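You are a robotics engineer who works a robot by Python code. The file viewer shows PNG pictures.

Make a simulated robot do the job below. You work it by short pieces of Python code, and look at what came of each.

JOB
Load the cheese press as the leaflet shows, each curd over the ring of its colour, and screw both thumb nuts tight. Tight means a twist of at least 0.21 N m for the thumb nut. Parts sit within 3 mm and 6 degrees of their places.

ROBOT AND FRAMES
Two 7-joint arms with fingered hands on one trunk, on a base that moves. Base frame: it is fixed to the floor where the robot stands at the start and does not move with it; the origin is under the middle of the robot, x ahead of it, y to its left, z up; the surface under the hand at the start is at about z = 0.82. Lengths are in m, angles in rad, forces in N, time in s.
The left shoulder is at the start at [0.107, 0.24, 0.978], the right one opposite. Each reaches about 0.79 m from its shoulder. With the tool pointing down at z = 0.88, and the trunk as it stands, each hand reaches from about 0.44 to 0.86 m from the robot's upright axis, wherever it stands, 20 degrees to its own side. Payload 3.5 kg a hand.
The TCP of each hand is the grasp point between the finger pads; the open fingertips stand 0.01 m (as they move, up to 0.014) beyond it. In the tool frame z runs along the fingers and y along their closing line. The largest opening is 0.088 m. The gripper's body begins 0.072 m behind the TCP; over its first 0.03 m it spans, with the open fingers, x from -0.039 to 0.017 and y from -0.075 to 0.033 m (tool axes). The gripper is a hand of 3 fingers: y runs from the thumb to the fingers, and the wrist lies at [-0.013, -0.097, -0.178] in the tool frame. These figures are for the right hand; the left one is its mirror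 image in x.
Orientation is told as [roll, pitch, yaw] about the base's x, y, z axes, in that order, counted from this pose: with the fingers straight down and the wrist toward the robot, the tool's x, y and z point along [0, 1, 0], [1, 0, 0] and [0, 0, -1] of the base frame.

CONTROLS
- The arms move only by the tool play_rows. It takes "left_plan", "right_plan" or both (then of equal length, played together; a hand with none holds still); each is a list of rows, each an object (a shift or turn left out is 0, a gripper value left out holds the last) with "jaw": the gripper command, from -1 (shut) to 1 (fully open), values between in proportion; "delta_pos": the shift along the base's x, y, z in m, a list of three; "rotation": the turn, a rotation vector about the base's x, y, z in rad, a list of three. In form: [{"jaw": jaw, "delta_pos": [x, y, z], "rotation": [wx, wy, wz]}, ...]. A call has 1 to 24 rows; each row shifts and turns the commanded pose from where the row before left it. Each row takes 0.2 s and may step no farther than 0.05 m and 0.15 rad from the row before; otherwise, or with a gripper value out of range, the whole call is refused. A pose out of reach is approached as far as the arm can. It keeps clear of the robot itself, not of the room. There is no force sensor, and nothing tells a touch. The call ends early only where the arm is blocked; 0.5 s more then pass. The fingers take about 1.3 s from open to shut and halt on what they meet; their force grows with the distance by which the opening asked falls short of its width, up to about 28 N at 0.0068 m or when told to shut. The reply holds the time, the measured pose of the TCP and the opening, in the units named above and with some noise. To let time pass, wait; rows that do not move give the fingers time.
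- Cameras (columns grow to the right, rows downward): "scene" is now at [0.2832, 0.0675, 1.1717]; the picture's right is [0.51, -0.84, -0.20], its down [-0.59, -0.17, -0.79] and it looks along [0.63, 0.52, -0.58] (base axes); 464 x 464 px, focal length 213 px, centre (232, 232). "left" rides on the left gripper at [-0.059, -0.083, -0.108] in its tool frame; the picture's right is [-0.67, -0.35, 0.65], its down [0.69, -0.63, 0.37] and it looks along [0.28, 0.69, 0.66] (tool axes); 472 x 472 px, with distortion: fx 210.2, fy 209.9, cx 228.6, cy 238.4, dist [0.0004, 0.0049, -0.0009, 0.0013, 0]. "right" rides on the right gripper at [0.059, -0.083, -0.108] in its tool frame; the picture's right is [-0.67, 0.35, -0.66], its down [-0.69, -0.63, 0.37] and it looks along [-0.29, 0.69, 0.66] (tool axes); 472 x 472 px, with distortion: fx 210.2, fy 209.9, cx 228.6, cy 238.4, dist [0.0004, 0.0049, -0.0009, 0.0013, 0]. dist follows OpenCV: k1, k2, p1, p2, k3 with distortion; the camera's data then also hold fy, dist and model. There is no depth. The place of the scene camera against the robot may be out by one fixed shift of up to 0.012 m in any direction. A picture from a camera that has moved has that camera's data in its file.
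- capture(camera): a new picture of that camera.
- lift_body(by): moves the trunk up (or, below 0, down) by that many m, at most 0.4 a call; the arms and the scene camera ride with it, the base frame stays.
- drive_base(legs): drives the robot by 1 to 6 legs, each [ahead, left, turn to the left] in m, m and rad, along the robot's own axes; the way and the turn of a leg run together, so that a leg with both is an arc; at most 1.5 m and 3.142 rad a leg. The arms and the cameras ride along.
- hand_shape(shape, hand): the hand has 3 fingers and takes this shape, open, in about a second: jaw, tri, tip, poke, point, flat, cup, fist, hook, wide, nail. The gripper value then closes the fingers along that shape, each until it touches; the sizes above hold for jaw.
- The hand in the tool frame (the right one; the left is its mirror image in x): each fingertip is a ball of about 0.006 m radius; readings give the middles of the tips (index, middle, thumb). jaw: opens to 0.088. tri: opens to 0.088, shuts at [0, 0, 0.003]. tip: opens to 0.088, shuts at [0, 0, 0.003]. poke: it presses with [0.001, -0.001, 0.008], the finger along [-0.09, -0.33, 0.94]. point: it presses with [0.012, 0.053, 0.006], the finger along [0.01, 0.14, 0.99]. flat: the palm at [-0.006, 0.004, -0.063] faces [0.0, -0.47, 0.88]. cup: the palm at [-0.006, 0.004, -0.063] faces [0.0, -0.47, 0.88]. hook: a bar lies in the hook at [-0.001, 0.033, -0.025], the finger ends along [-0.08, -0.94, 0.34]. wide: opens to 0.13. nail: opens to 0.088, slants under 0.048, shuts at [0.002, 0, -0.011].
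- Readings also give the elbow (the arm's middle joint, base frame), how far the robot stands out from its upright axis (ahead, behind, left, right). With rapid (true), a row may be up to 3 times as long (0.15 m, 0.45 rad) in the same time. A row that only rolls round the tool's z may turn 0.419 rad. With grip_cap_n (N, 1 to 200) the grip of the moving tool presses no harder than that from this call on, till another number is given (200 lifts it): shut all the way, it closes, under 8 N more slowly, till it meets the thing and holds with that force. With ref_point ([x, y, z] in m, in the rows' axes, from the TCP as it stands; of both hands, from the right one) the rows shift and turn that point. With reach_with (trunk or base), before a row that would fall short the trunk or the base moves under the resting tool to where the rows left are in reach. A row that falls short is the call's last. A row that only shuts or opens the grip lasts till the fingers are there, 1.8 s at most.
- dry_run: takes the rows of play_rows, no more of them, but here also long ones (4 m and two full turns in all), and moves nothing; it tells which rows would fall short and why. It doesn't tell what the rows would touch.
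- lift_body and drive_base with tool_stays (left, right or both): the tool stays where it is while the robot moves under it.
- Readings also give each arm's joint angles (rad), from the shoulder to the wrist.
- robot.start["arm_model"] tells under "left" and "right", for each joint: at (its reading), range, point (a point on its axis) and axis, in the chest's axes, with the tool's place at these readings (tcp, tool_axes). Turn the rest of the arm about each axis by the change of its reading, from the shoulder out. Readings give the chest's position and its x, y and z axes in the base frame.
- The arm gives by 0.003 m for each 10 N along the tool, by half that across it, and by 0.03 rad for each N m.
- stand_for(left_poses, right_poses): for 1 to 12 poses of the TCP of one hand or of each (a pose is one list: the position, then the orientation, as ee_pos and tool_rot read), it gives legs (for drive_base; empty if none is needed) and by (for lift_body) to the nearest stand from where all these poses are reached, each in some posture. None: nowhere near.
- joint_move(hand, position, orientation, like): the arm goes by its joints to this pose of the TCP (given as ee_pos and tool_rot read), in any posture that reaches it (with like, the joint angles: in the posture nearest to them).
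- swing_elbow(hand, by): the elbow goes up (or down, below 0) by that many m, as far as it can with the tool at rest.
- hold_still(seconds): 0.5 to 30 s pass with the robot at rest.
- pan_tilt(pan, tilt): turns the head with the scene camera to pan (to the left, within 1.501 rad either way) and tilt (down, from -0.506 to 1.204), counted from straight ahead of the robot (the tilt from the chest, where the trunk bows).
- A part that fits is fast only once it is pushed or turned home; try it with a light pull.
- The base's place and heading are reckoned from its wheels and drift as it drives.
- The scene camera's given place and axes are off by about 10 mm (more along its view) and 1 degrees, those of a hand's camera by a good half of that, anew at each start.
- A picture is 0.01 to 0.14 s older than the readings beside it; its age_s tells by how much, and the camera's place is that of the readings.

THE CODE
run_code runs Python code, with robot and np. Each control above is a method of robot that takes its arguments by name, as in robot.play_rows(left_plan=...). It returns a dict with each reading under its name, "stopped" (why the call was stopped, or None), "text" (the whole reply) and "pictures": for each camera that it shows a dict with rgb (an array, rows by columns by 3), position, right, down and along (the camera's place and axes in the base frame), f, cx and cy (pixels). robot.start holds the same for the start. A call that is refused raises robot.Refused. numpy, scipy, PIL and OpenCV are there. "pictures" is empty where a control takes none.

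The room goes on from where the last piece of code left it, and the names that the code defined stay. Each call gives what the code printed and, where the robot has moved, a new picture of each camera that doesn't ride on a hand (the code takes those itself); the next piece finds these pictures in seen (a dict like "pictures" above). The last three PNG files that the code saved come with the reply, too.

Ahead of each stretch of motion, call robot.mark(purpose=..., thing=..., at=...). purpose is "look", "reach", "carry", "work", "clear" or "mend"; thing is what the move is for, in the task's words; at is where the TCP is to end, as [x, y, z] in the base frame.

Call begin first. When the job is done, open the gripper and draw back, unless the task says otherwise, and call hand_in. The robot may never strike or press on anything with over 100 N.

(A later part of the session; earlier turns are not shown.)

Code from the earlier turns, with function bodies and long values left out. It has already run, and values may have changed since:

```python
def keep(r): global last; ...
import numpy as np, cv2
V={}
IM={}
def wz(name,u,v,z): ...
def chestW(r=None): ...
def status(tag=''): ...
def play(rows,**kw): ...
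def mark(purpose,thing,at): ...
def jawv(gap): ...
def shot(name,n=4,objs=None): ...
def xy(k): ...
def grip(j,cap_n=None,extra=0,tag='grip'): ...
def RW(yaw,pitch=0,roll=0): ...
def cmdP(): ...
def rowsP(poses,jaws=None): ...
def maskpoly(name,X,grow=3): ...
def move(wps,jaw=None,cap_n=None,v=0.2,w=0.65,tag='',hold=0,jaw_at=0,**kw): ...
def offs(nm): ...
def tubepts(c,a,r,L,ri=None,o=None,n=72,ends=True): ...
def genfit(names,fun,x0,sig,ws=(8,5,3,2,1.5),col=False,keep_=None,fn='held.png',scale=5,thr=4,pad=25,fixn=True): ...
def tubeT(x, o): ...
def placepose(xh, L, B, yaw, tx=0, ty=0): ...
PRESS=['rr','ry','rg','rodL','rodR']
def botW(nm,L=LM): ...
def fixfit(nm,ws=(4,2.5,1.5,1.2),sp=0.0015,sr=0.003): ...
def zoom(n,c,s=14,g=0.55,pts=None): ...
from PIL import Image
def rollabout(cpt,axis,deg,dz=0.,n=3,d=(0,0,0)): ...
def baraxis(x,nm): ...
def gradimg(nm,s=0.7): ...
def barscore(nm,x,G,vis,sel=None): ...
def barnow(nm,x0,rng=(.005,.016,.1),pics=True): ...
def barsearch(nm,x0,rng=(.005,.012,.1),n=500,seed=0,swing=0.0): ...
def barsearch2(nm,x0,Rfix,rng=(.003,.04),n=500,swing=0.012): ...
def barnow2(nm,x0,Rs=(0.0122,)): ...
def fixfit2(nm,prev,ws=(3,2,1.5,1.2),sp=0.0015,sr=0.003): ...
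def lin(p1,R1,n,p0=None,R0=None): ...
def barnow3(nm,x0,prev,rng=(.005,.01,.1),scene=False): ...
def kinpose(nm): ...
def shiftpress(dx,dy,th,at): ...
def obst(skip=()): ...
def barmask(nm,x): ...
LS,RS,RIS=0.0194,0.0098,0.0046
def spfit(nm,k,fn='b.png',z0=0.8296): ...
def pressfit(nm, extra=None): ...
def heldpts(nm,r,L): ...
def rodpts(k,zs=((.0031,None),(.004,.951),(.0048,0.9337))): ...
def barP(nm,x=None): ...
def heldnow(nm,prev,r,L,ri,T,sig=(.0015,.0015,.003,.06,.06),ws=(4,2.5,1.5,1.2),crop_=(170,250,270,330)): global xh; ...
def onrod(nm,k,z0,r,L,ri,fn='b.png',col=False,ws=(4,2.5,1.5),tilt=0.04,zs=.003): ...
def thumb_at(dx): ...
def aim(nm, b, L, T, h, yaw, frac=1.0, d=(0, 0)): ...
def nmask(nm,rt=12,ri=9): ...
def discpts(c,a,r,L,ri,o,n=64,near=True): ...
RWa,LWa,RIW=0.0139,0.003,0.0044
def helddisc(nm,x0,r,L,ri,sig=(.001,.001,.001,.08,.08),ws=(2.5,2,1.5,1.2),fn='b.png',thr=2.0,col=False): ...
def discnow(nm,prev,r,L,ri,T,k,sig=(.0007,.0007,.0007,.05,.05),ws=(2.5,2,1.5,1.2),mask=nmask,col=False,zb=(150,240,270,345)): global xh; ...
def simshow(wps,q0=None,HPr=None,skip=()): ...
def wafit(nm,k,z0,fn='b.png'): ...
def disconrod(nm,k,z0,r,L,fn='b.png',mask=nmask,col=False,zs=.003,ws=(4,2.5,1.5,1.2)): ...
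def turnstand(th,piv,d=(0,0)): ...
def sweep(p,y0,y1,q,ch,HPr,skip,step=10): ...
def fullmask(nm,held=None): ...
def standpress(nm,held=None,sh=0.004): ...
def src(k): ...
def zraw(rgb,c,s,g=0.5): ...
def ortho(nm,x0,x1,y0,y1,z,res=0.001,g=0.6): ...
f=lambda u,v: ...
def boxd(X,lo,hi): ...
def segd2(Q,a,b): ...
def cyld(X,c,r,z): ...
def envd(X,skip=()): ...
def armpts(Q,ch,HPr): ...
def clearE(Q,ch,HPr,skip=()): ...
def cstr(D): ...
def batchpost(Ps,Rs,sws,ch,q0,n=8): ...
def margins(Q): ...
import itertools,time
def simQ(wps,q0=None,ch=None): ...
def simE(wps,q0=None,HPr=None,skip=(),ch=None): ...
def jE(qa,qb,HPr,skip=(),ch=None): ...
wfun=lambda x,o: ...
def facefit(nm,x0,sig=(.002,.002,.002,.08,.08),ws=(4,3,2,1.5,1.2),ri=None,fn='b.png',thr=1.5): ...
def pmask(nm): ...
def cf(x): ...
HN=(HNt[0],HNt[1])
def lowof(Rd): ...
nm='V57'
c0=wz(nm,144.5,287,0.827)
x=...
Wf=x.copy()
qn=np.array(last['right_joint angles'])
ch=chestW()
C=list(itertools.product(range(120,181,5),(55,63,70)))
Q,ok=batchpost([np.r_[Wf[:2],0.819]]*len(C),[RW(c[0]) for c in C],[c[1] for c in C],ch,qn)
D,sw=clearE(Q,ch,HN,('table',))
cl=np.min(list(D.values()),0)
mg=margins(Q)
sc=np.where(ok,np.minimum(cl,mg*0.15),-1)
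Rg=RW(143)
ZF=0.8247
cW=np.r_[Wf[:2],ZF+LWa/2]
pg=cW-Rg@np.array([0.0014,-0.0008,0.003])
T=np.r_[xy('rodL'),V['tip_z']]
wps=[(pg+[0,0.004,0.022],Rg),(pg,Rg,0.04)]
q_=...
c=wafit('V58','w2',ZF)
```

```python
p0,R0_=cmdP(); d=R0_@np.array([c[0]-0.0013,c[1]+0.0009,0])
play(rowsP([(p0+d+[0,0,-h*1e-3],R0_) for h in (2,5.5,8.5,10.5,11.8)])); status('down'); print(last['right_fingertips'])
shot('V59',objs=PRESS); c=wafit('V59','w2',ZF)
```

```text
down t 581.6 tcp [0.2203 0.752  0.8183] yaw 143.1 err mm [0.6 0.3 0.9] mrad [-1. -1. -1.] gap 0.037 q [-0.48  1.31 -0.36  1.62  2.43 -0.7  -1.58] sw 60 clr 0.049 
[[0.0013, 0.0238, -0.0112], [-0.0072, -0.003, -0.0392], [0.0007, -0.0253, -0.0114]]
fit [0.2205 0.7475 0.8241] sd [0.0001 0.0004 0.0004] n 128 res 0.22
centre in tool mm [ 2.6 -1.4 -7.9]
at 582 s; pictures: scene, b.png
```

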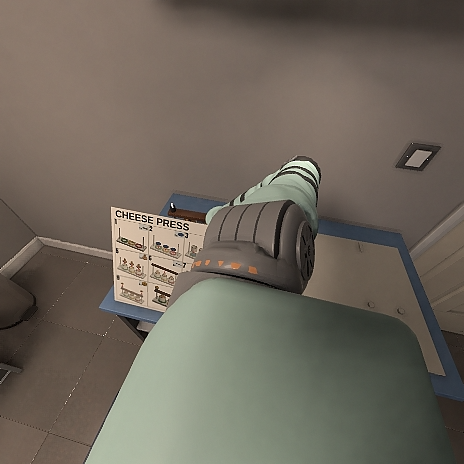

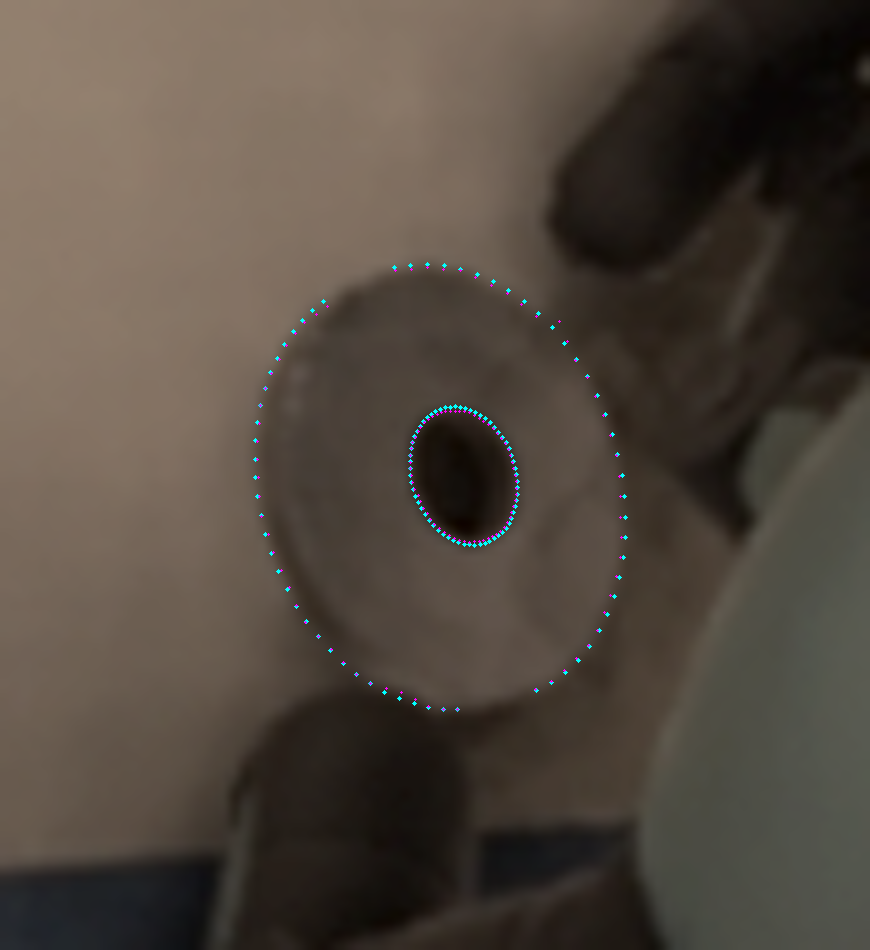

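```python
grip(-1,14,extra=1)
p0,R0_=cmdP(); mark('mend','washer',T+[0,0,-0.02])
play(rowsP([(p0+[0,0,h*1e-3],R0_) for h in (3,8,15,20)])); status('lifted'); print(last['right_fingertips'])
shot('V60',objs=PRESS); nmask('V60')
xh=helddisc('V60',np.array([0.002,-0.0015,-0.006,0,0]),RWa,LWa,RIW,sig=(.002,.002,.002,.15,.15),ws=(4,2.5,1.5,1.2))
```

```text
grip t 582.5 tcp [0.2201 0.7519 0.8186] yaw 143.1 err mm [0.3 0.1 1.2] mrad [ 1. -1. -1.] gap 0.0236 q [-0.48  1.31 -0.36  1.62  2.43 -0.7  -1.58] sw 60 clr 0.049 
   tips [[0.0017, 0.0167, -0.0107], [-0.0072, -0.003, -0.0392], [0.0021, -0.0192, -0.011]]
lifted t 583.8 tcp [0.2191 0.7515 0.8376] yaw 143.1 err mm [-0.7 -0.3  0.2] mrad [ 1. -1. -1.] gap 0.0189 q [-0.54  1.36 -0.31  1.68  2.45 -0.68 -1.56] sw 58 clr 0.053 
[[0.0018, 0.015, -0.0097], [-0.0067, -0.0025, -0.0458], [0.002, -0.0178, -0.0116]]
fit [ 0.0027 -0.0017 -0.0058 -0.0233 -0.0787] sd [0.0006 0.0008 0.0011 0.035  0.0322] n 122 res 0.26
  tool mm [ 2.7 -1.7 -5.8] tilt [-1.3 -4.5]
at 584 s; pictures: scene, b.png
```

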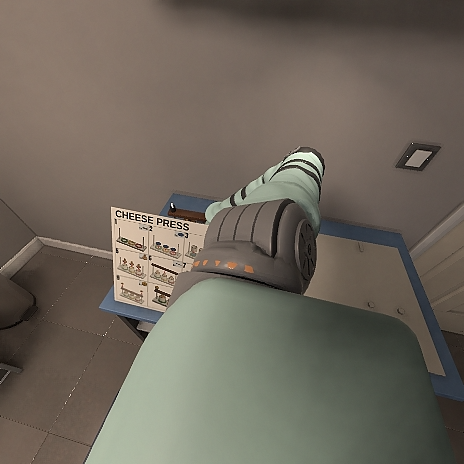

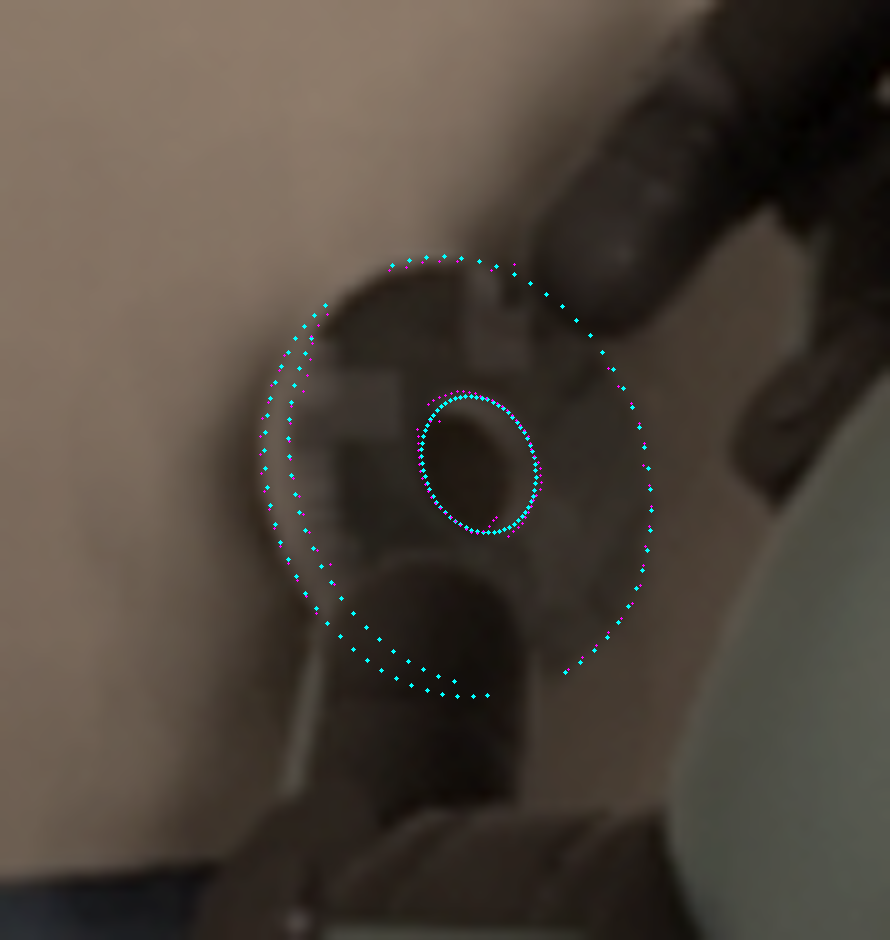

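```python
YW=125; xx=xh.copy(); xx[3:]*=1.0
_,Rp=placepose(xx,LWa,T,YW); pp=T+[0,0,0.012]-Rp@(xh[:3]-tubeT(xh,0)*LWa/2)
way=[(np.array([0.226,0.756,0.88]),Rg),(np.array([0.258,0.778,0.94]),Rg),(np.array([0.325,0.855,1.003]),RW(132)),(pp+[0,0,0.024],Rp,0.08),(pp,Rp,0.05)]
simE([w_[:2] for w_ in way]+[(pp-[0,0,0.031],Rp)],None,HN,('table','rodL'))
move(way,v=0.13,tag='hover',hold=1); print(last['right_fingertips'])
assert last['right_finger_gap']>0.015
shot('V61',objs=PRESS); Image.fromarray(zoom('V61',(0,150,330,472),3,0.55,pts=rodpts('rodL',((.0031,0.9760),(.0098,.955),(.0098,.9356))))).save('a.png')
nmask('V61'); xh=helddisc('V61',xh,RWa,LWa,RIW,sig=(.001,.001,.001,.15,.15),ws=(3,2,1.5,1.2))
```

```text
[0.226 0.756 0.88 ] leaf 0.043 gus 0.033 press 0.043 rodR 0.069 | mg 0.32 sw 55 [-0.66  1.48 -0.18  1.77  2.54 -0.67 -1.55]
[0.258 0.778 0.94 ] leaf 0.040 gus 0.055 press 0.054 | mg 0.25 sw 60 [-0.82  1.53  0.13  1.74  2.61 -0.87 -1.42]
[0.325 0.855 1.003] leaf 0.043 press 0.050 | mg 0.25 sw 72 [-0.52  1.55  0.13  1.49  2.61 -1.1  -1.07]
[0.374 0.9   1.007] press 0.059 | mg 0.25 sw 83 [ 0.01  1.47 -0.2   1.11  2.6  -1.38 -0.88]
[0.374 0.9   0.983] press 0.036 | mg 0.28 sw 84 [ 0.04  1.42 -0.23  1.08  2.56 -1.36 -0.91]
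[0.374 0.9   0.952] press 0.006 | mg 0.32 sw 86 [ 0.08  1.34 -0.26  1.01  2.52 -1.35 -0.96]
hover t 588.0 tcp [0.3741 0.9009 0.9823] yaw 125.3 err mm [ 0.   1.4 -0.4] mrad [ 0. -1. -4.] gap 0.0181 q [ 0.01  1.38 -0.12  1.08  2.5  -1.42 -0.87] sw 89 clr 0.095 
[[0.0018, 0.015, -0.0097], [-0.0076, -0.0021, -0.0479], [0.001, -0.0183, -0.011]]
fit [ 0.0027 -0.0024 -0.0054 -0.0189 -0.2452] sd [0.0004 0.0005 0.0007 0.0287 0.0337] n 119 res 0.17
  tool mm [ 2.7 -2.4 -5.4] tilt [ -1.1 -14. ]
at 588 s; pictures: scene, a.png, b.png
```

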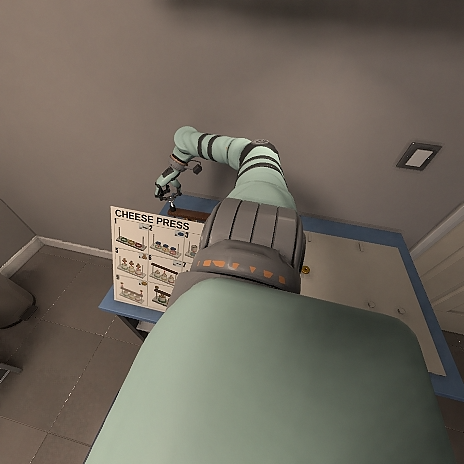

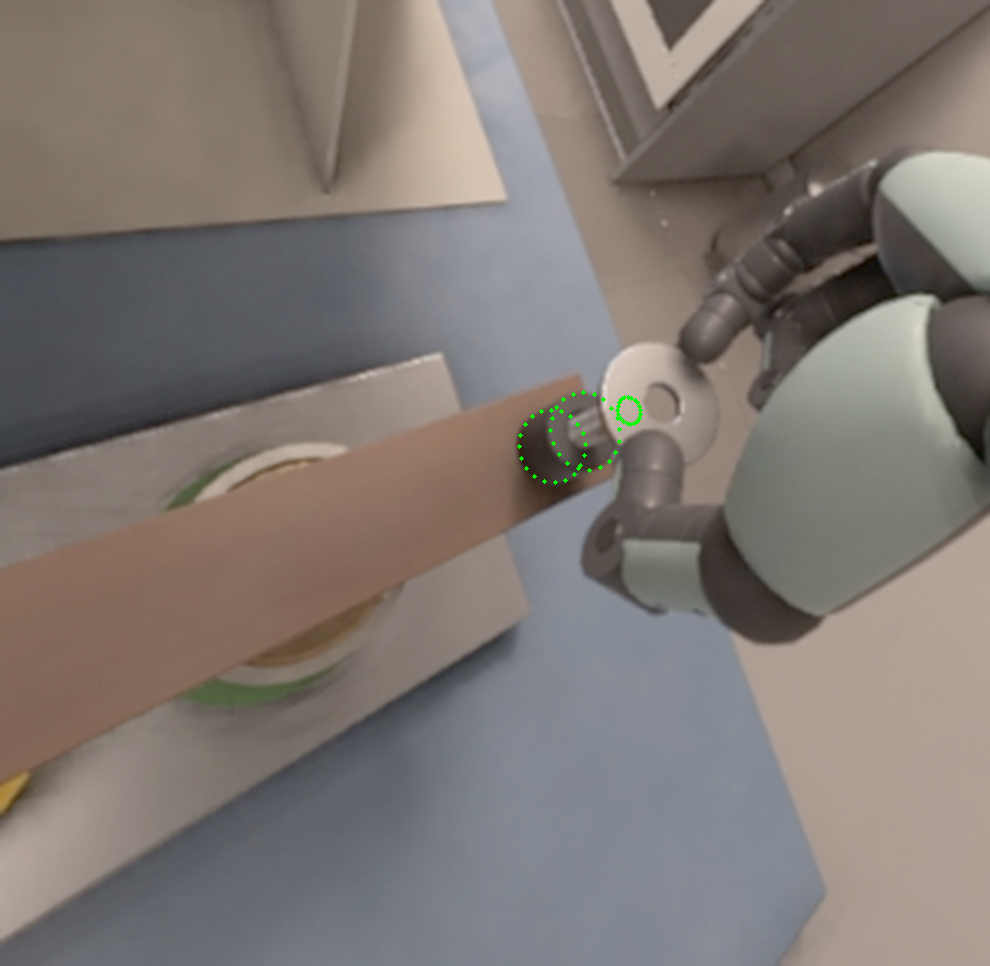

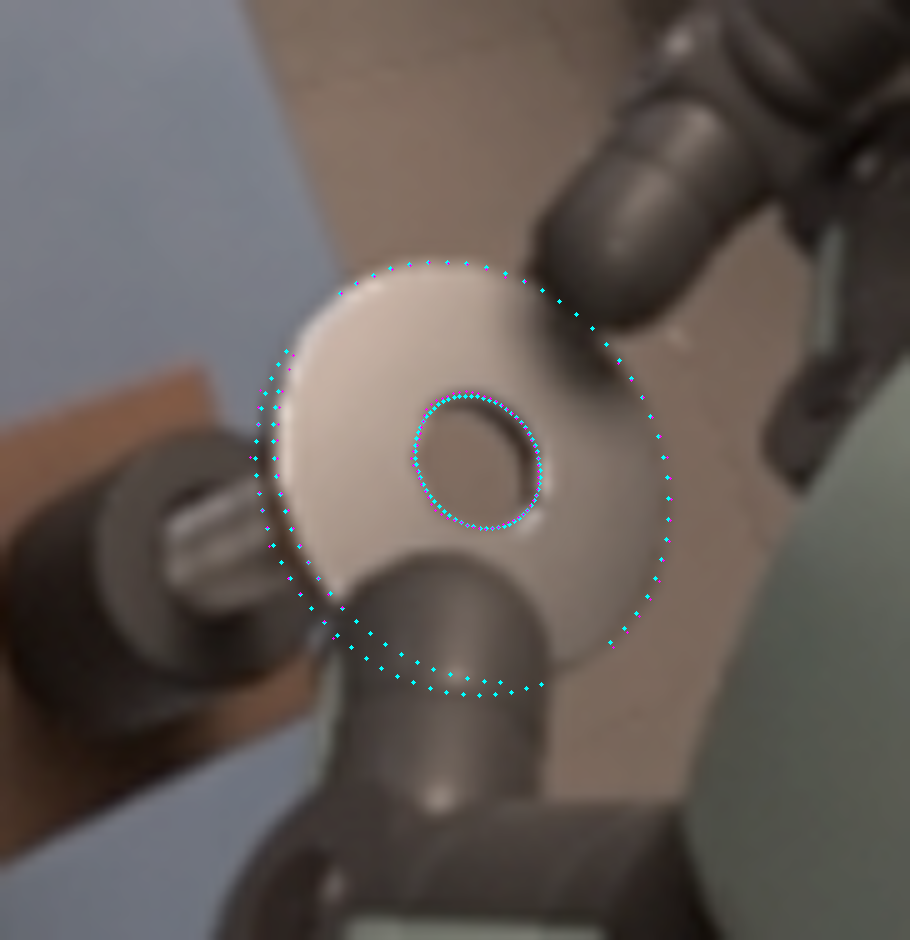

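```python
def spfit(nm,k,held=None,fn='c.png',mask=nmask):
    mask(nm)
    if held is not None: maskpoly(nm,held,2)
    x=genfit([nm],lambda x,o:tubepts(np.r_[x[:2],x[2]-LS/2],[0,0,1.],RS,LS,None,o),[*xy(k),0.955],[.002,.002,.0007],ws=(2.5,1.5,1.2),fn=fn,thr=1.5,pad=14)
    d=x-np.r_[xy(k),0.955]; print('  spacer off',(d*1000).round(1)); return d
def look(nm,prev,k='rodL'):
    global xh
    if nm not in IM: shot(nm,objs=PRESS)
    fullmask(nm,heldpts(nm,RWa,LWa)); fixfit2(nm,prev) if prev else fixfit(nm)
    nmask(nm); xh=helddisc(nm,xh,RWa,LWa,RIW,sig=(.0006,.0006,.0006,.1,.1),ws=(2.5,2,1.5,1.2)); b,a=botW(nm,LWa)
    d=spfit(nm,k,heldpts(nm,RWa,LWa)); print('bottom - tip',((b-T)*1000).round(1),a.round(3),'offs',(offs(nm)[0]*1000).round(1),last['right_fingertips'])
    Image.fromarray(zoom(nm,(180,255,255,325),13,0.6,pts=rodpts(k,((.0031,0.9760),(.0098,.955))))).save('a.png'); return b,d
b,d=look('V61',None)
```

```text
{'V61': (80, 0.22)}
fit [ 0.0027 -0.0024 -0.0054 -0.0148 -0.2563] sd [0.0002 0.0003 0.0004 0.0264 0.0312] n 118 res 0.17
  tool mm [ 2.7 -2.4 -5.4] tilt [ -0.8 -14.7]
fit [0.3727 0.8969 0.9554] sd [0.0001 0.0003 0.0006] n 81 res 0.19
  spacer off [-0.4 -0.   0.4]
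bottom - tip [ 1.5  0.2 12.4] [-0.148 -0.097  0.984] offs [0.9 0.7 0.7] [[0.0018, 0.015, -0.0097], [-0.0076, -0.0021, -0.0479], [0.001, -0.0183, -0.011]]
at 588 s; pictures: b.png, c.png, a.png
```

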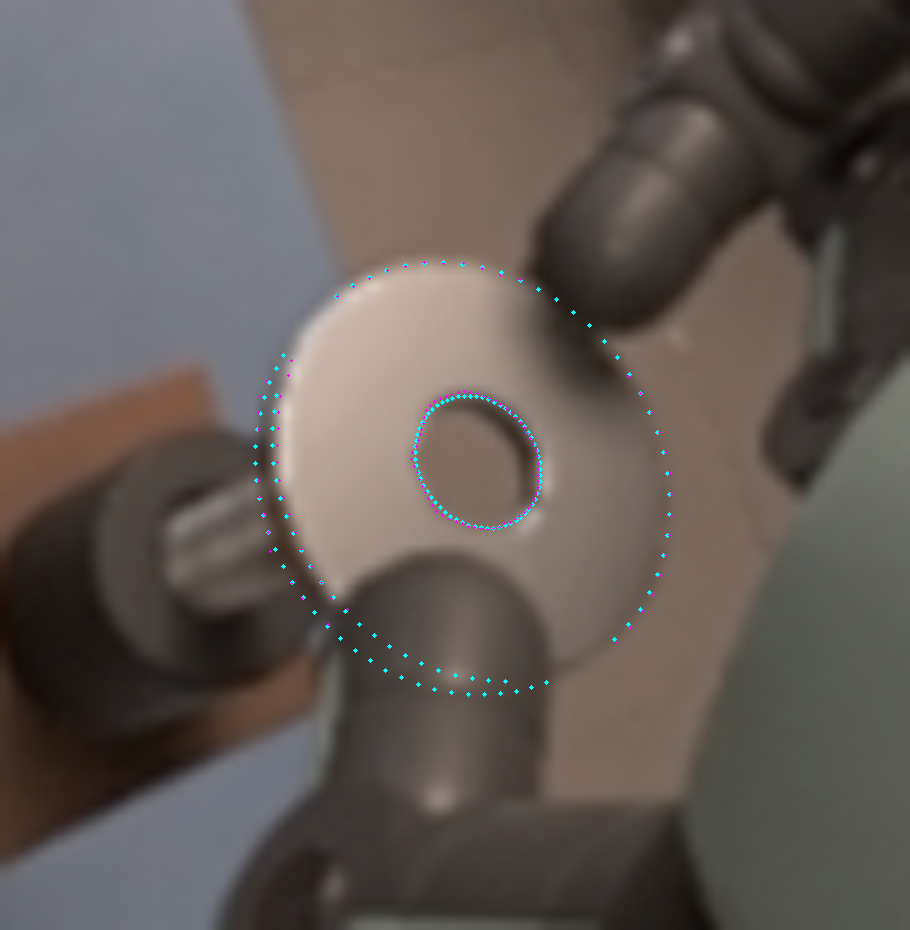

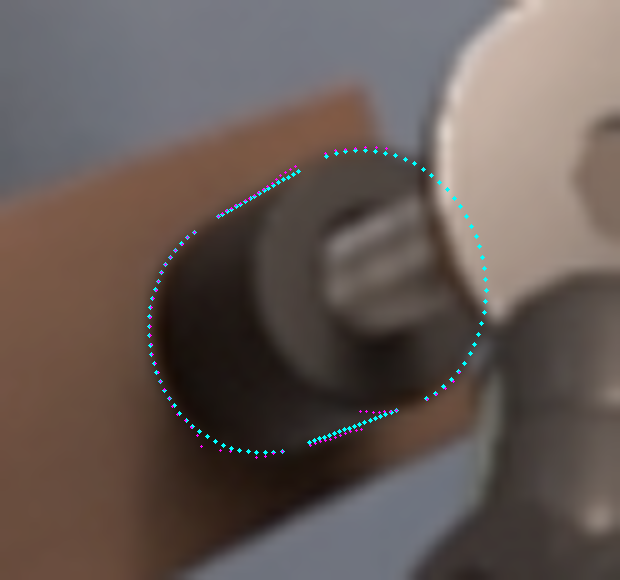

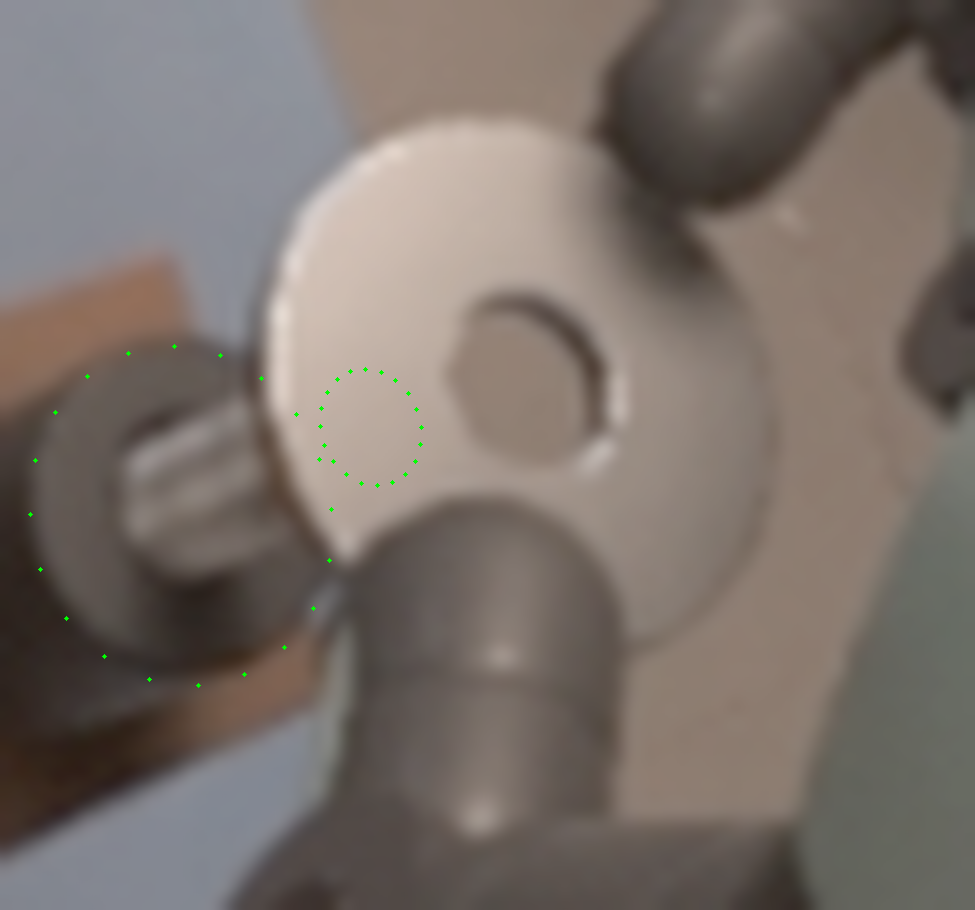

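```python
p1,R1=aim('V61',b,LWa,T+[-0.0002,0,0],0.0035,YW,0.95)
simE([(p1,R1),(p1-[0,0,0.022],R1)],None,HN,('table','rodL'))
ps=lin(p1+[0,0,0.005],R1,3)+[(p1+[0,0,0.002],R1),(p1,R1)]
play(rowsP(ps)); status('hover')
b,d=look('V62','V61')
```

```text
[0.372 0.899 0.973] press 0.026 | mg 0.27 sw 94 [ 0.24  1.3  -0.25  0.82  2.59 -1.69 -0.78]
[0.372 0.899 0.951] leaf 0.066 press 0.006 | mg 0.28 sw 96 [ 0.27  1.25 -0.26  0.75  2.56 -1.69 -0.83]
hover t 589.6 tcp [0.372  0.8989 0.9744] yaw 125.3 err mm [0.3 0.  0.9] mrad [ 0. -2. -3.] gap 0.0181 q [ 0.23  1.27 -0.18  0.81  2.56 -1.72 -0.77] sw 98 clr 0.078 
{'V62': (83, 0.19)}
fit [ 0.0028 -0.0024 -0.0055 -0.0376 -0.234 ] sd [0.0002 0.0003 0.0004 0.0277 0.0362] n 117 res 0.19
  tool mm [ 2.8 -2.4 -5.5] tilt [ -2.2 -13.4]
fit [0.3729 0.8971 0.9552] sd [0.0001 0.0003 0.0007] n 54 res 0.08
  spacer off [-0.3  0.2  0.2]
bottom - tip [0.2 0.6 4.6] [ 0.024 -0.016  1.   ] offs [1.4 1.4 1.8] [[0.0018, 0.015, -0.0097], [-0.0076, -0.0021, -0.0479], [0.001, -0.0183, -0.011]]
at 590 s; pictures: scene, b.png, c.png, a.png
```

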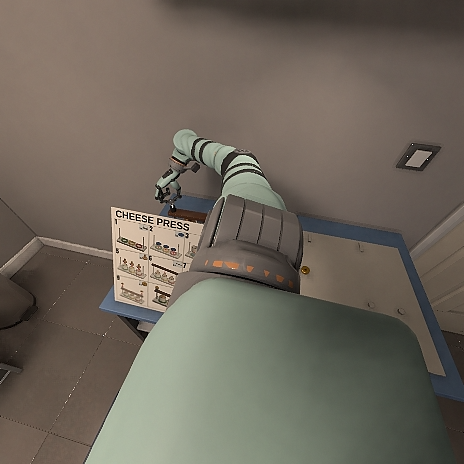

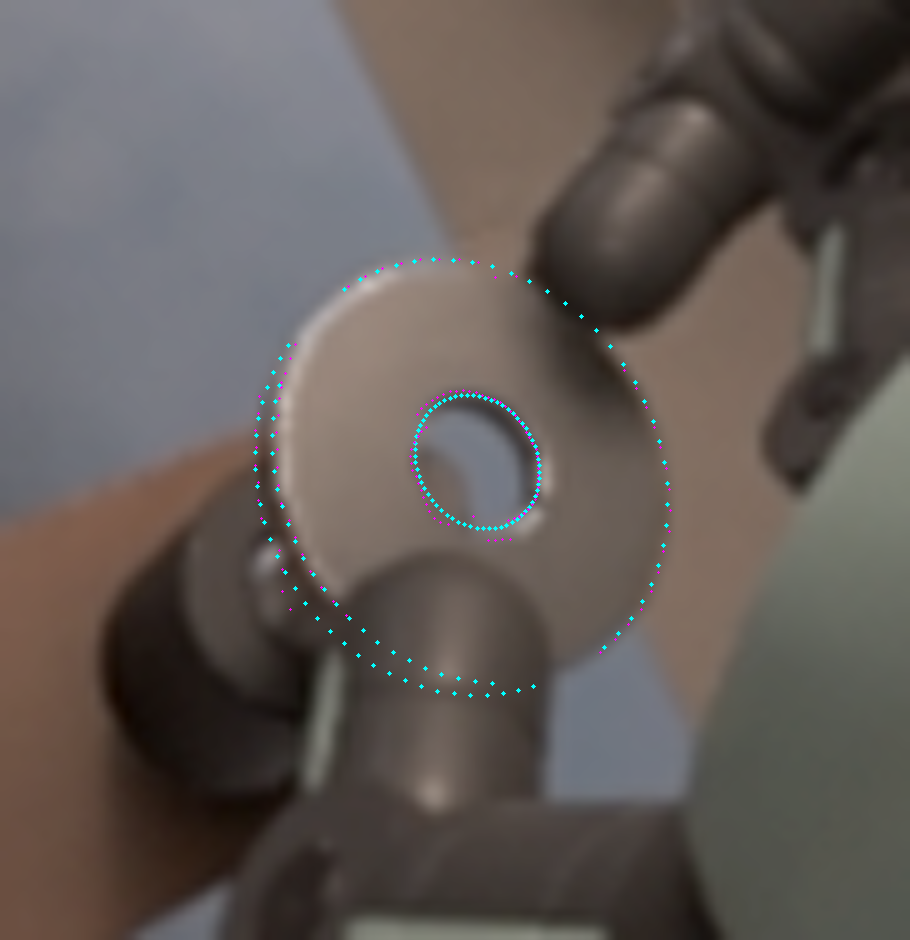

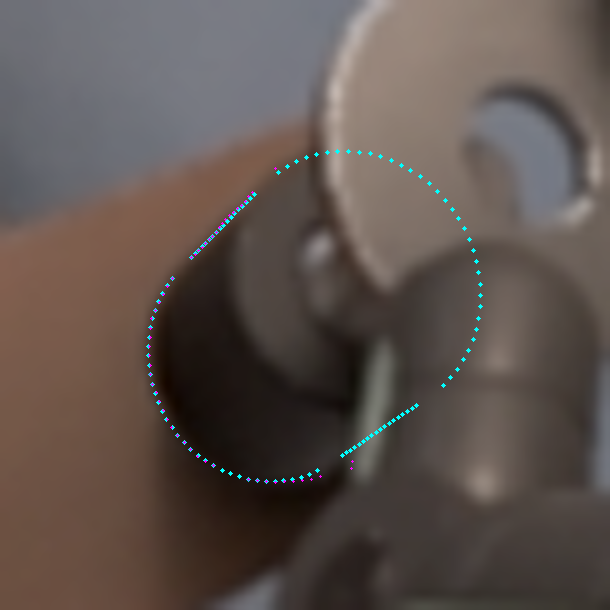

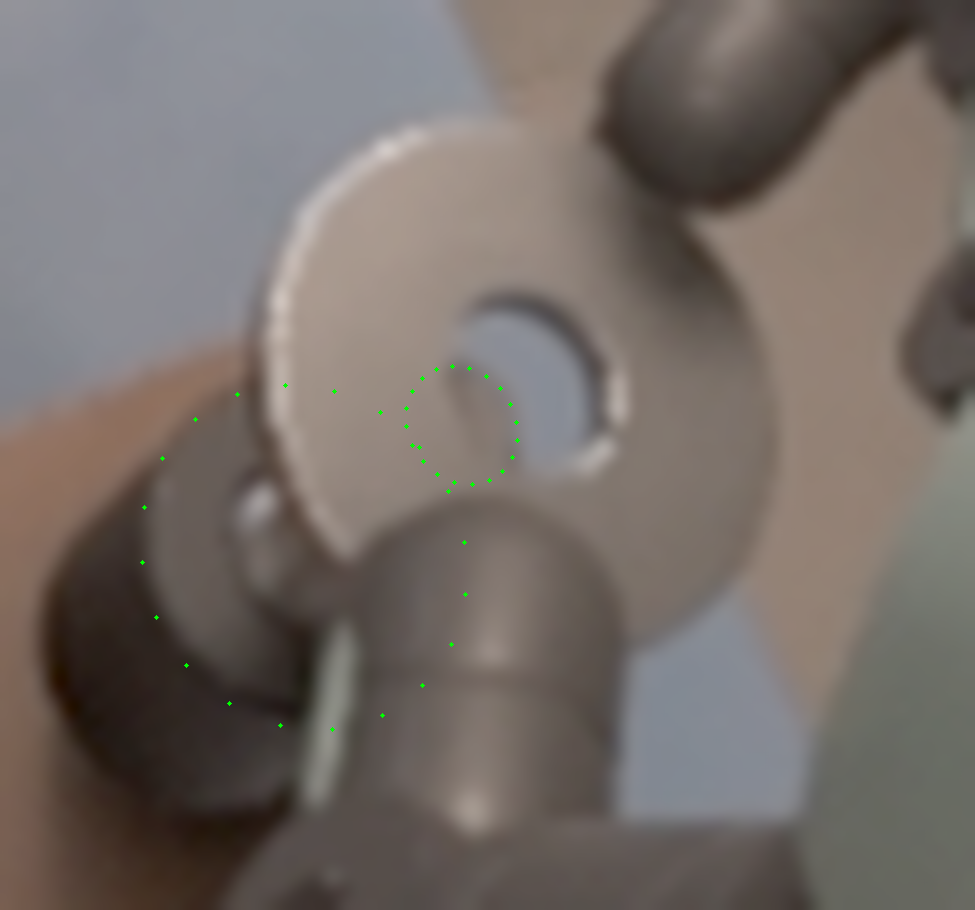

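```python
p0,R0_=cmdP(); dd=np.array([-0.0003,-0.0004,0])
play(rowsP([(p0+dd+[0,0,-h*1e-3],R0_) for h in (1.5,3.0)])); status('hover')
b,d=look('V63','V62')
```

```text
hover t 590.4 tcp [0.3717 0.8991 0.973 ] yaw 125.1 err mm [0.2 0.6 2.5] mrad [-0. -1. -1.] gap 0.0181 q [ 0.22  1.27 -0.18  0.82  2.55 -1.72 -0.77] sw 98 clr 0.078 
{'V63': (82, 0.22)}
fit [ 0.0028 -0.0024 -0.0055 -0.0227 -0.2149] sd [0.0002 0.0003 0.0004 0.03   0.034 ] n 117 res 0.2
  tool mm [ 2.8 -2.4 -5.5] tilt [ -1.3 -12.3]
fit [0.3726 0.8971 0.9552] sd [0.0001 0.0003 0.0007] n 53 res 0.1
  spacer off [-0.5  0.1  0.2]
bottom - tip [-0.4 -1.1  3.7] [0.03  0.006 1.   ] offs [1.1 0.2 3.8] [[0.0018, 0.015, -0.0097], [-0.0076, -0.0021, -0.0479], [0.001, -0.0183, -0.011]]
at 590 s; pictures: scene, b.png, c.png, a.png
```

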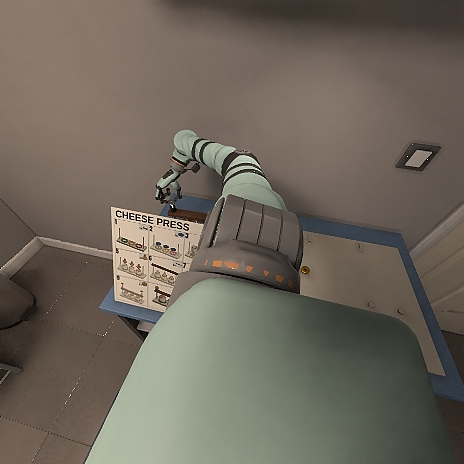

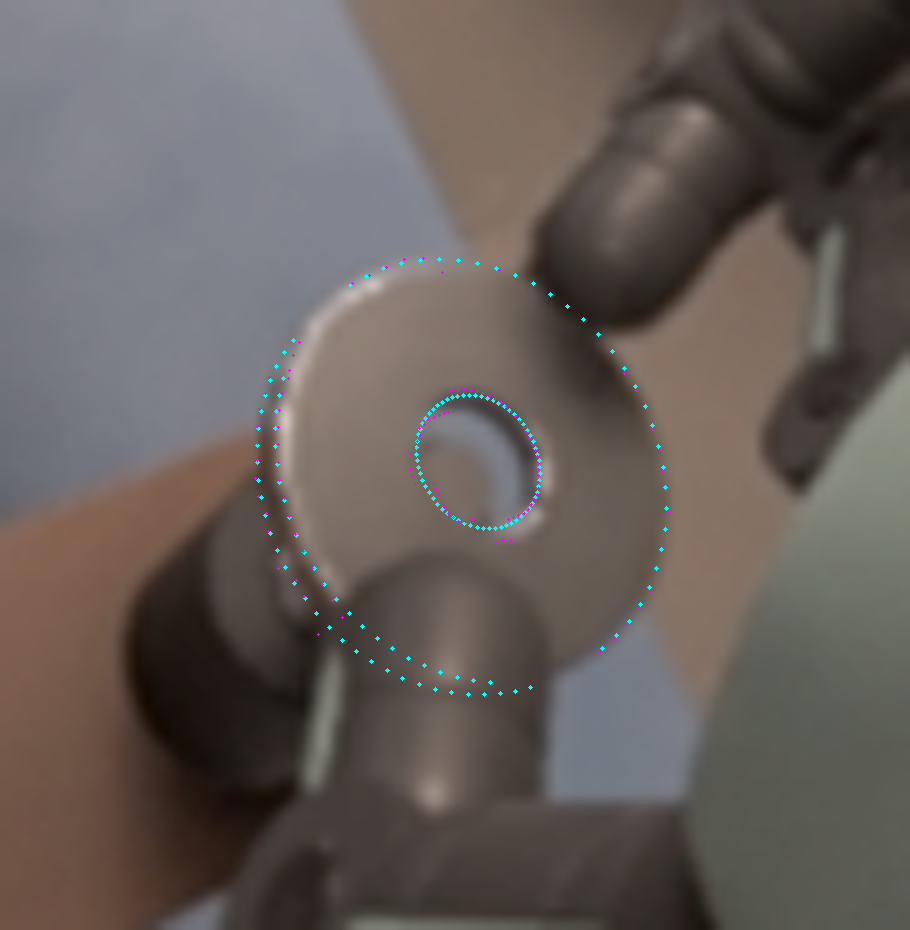

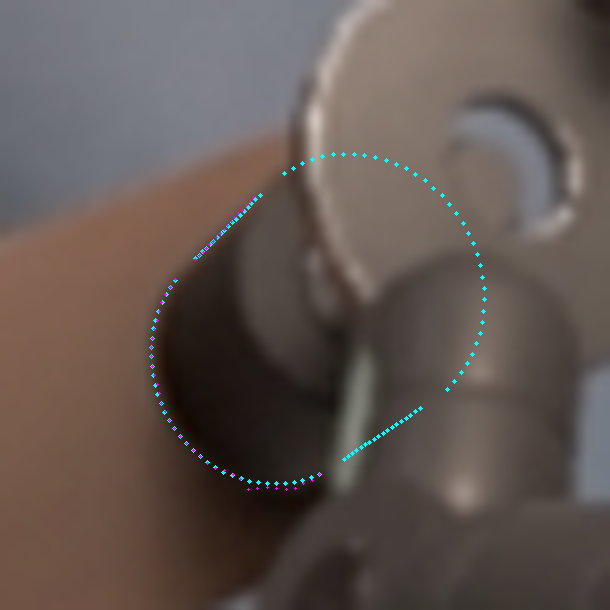

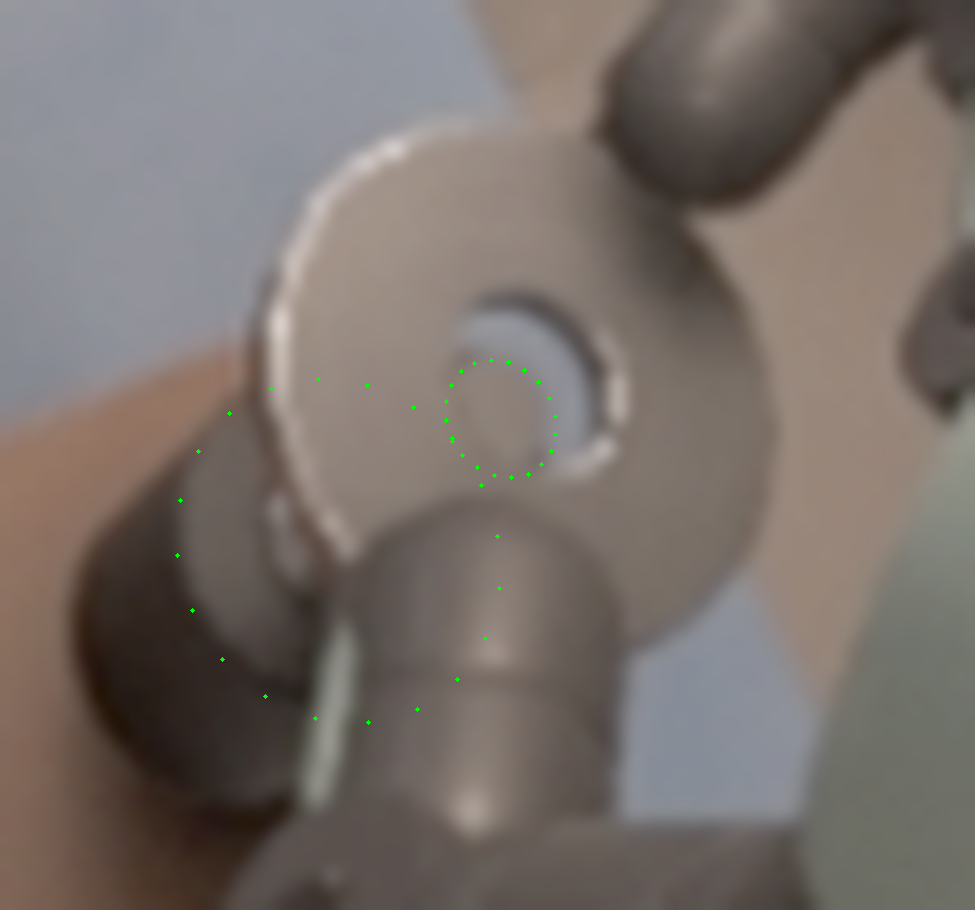

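```python
p0,R0_=cmdP(); dd=np.array([0.0001,0.0010,0])
play(rowsP([(p0+dd+[0,0,-h*1e-3],R0_) for h in (0.3,1.0)])); status('hover')
b,d=look('V64','V63')
```

```text
hover t 590.9 tcp [0.3721 0.8993 0.9726] yaw 125.3 err mm [ 0.5 -0.2  3.1] mrad [ 0. -2. -3.] gap 0.0181 q [ 0.22  1.27 -0.18  0.81  2.55 -1.72 -0.78] sw 98 clr 0.077 
{'V64': (80, 0.18)}
fit [ 0.0026 -0.0026 -0.0054 -0.0176 -0.1657] sd [0.0003 0.0003 0.0004 0.028  0.0303] n 124 res 0.34
  tool mm [ 2.6 -2.6 -5.4] tilt [-1.  -9.5]
fit [0.3725 0.897  0.9551] sd [0.0002 0.0003 0.0007] n 52 res 0.09
  spacer off [-0.7  0.1  0.1]
bottom - tip [ 0.1 -1.1  3.4] [0.067 0.038 0.997] offs [ 1.3 -0.8  4.7] [[0.0018, 0.015, -0.0097], [-0.0076, -0.0021, -0.0479], [0.001, -0.0183, -0.011]]
at 591 s; pictures: scene, b.png, c.png, a.png
```

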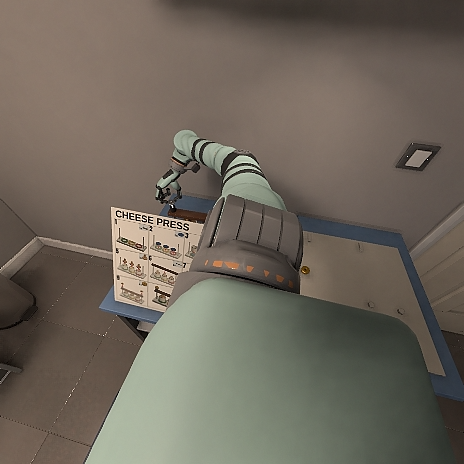

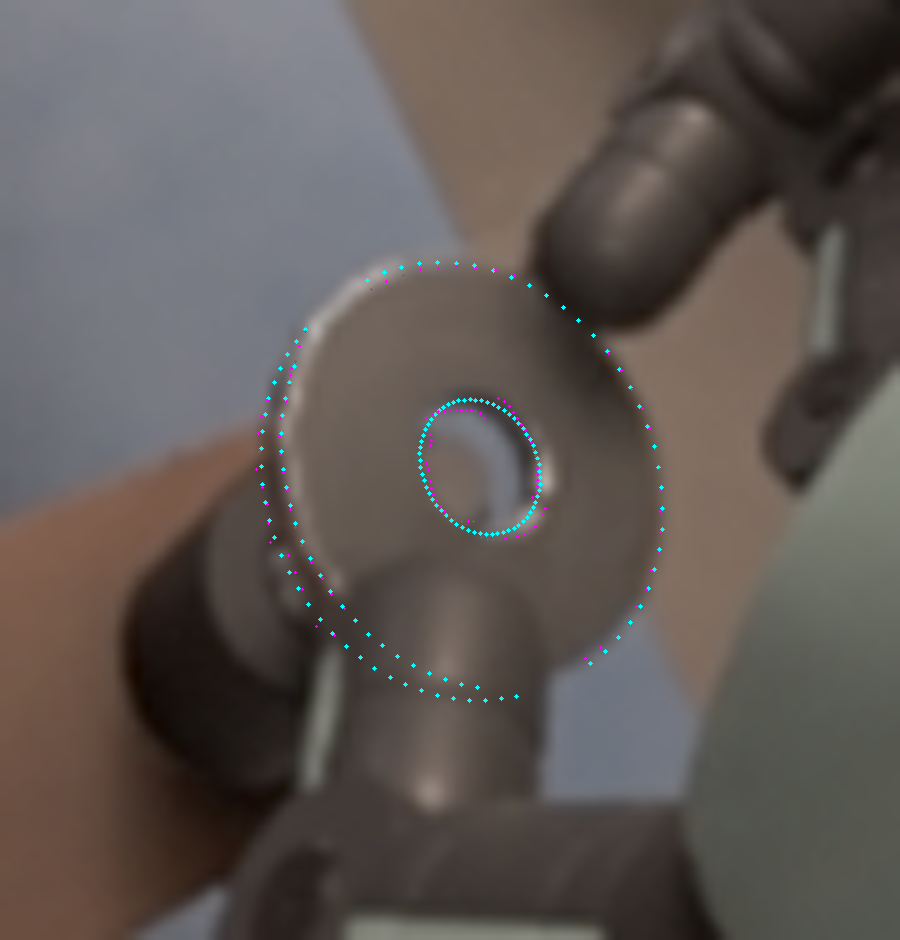

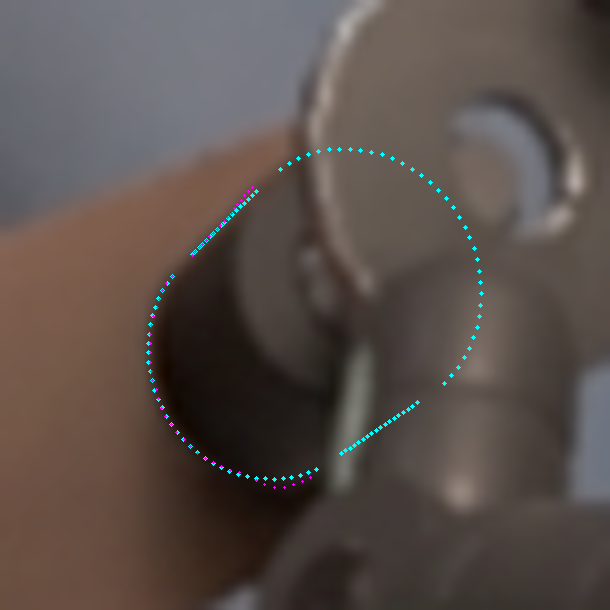

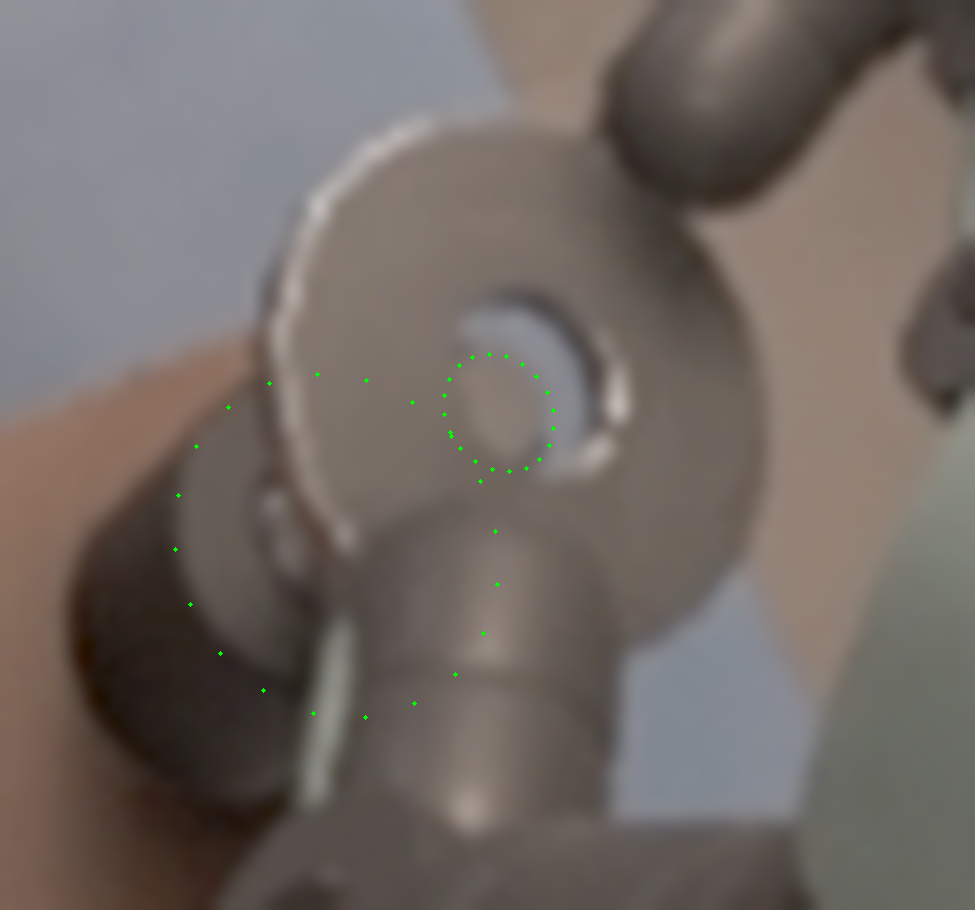

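```python
p0,R0_=cmdP()
play(rowsP([(p0+np.array(v)*1e-3,R0_) for v in ([0,-0.6,2.5],[0.2,-2.0,4.0],[0.4,-3.1,4.2])])); status('hover')
b,d=look('V65','V64')
```

```text
hover t 592.0 tcp [0.3724 0.8971 0.9732] yaw 125.1 err mm [ 0.4  0.7 -0.5] mrad [-0. -1. -1.] gap 0.0181 q [ 0.21  1.28 -0.18  0.82  2.56 -1.72 -0.77] sw 97 clr 0.078 
{'V65': (88, 0.15)}
fit [ 0.0027 -0.0026 -0.0054 -0.0545 -0.1919] sd [0.0002 0.0003 0.0004 0.0328 0.0342] n 125 res 0.22
  tool mm [ 2.7 -2.6 -5.4] tilt [ -3.1 -11. ]
fit [0.3724 0.897  0.9551] sd [0.0002 0.0003 0.0007] n 51 res 0.1
  spacer off [-0.7  0.1  0.1]
bottom - tip [ 0.4 -2.8  5.4] [ 0.069 -0.006  0.998] offs [1.3 0.6 2.4] [[0.0018, 0.015, -0.0097], [-0.0076, -0.0021, -0.0479], [0.001, -0.0183, -0.011]]
at 592 s; pictures: scene, b.png, c.png, a.png
```

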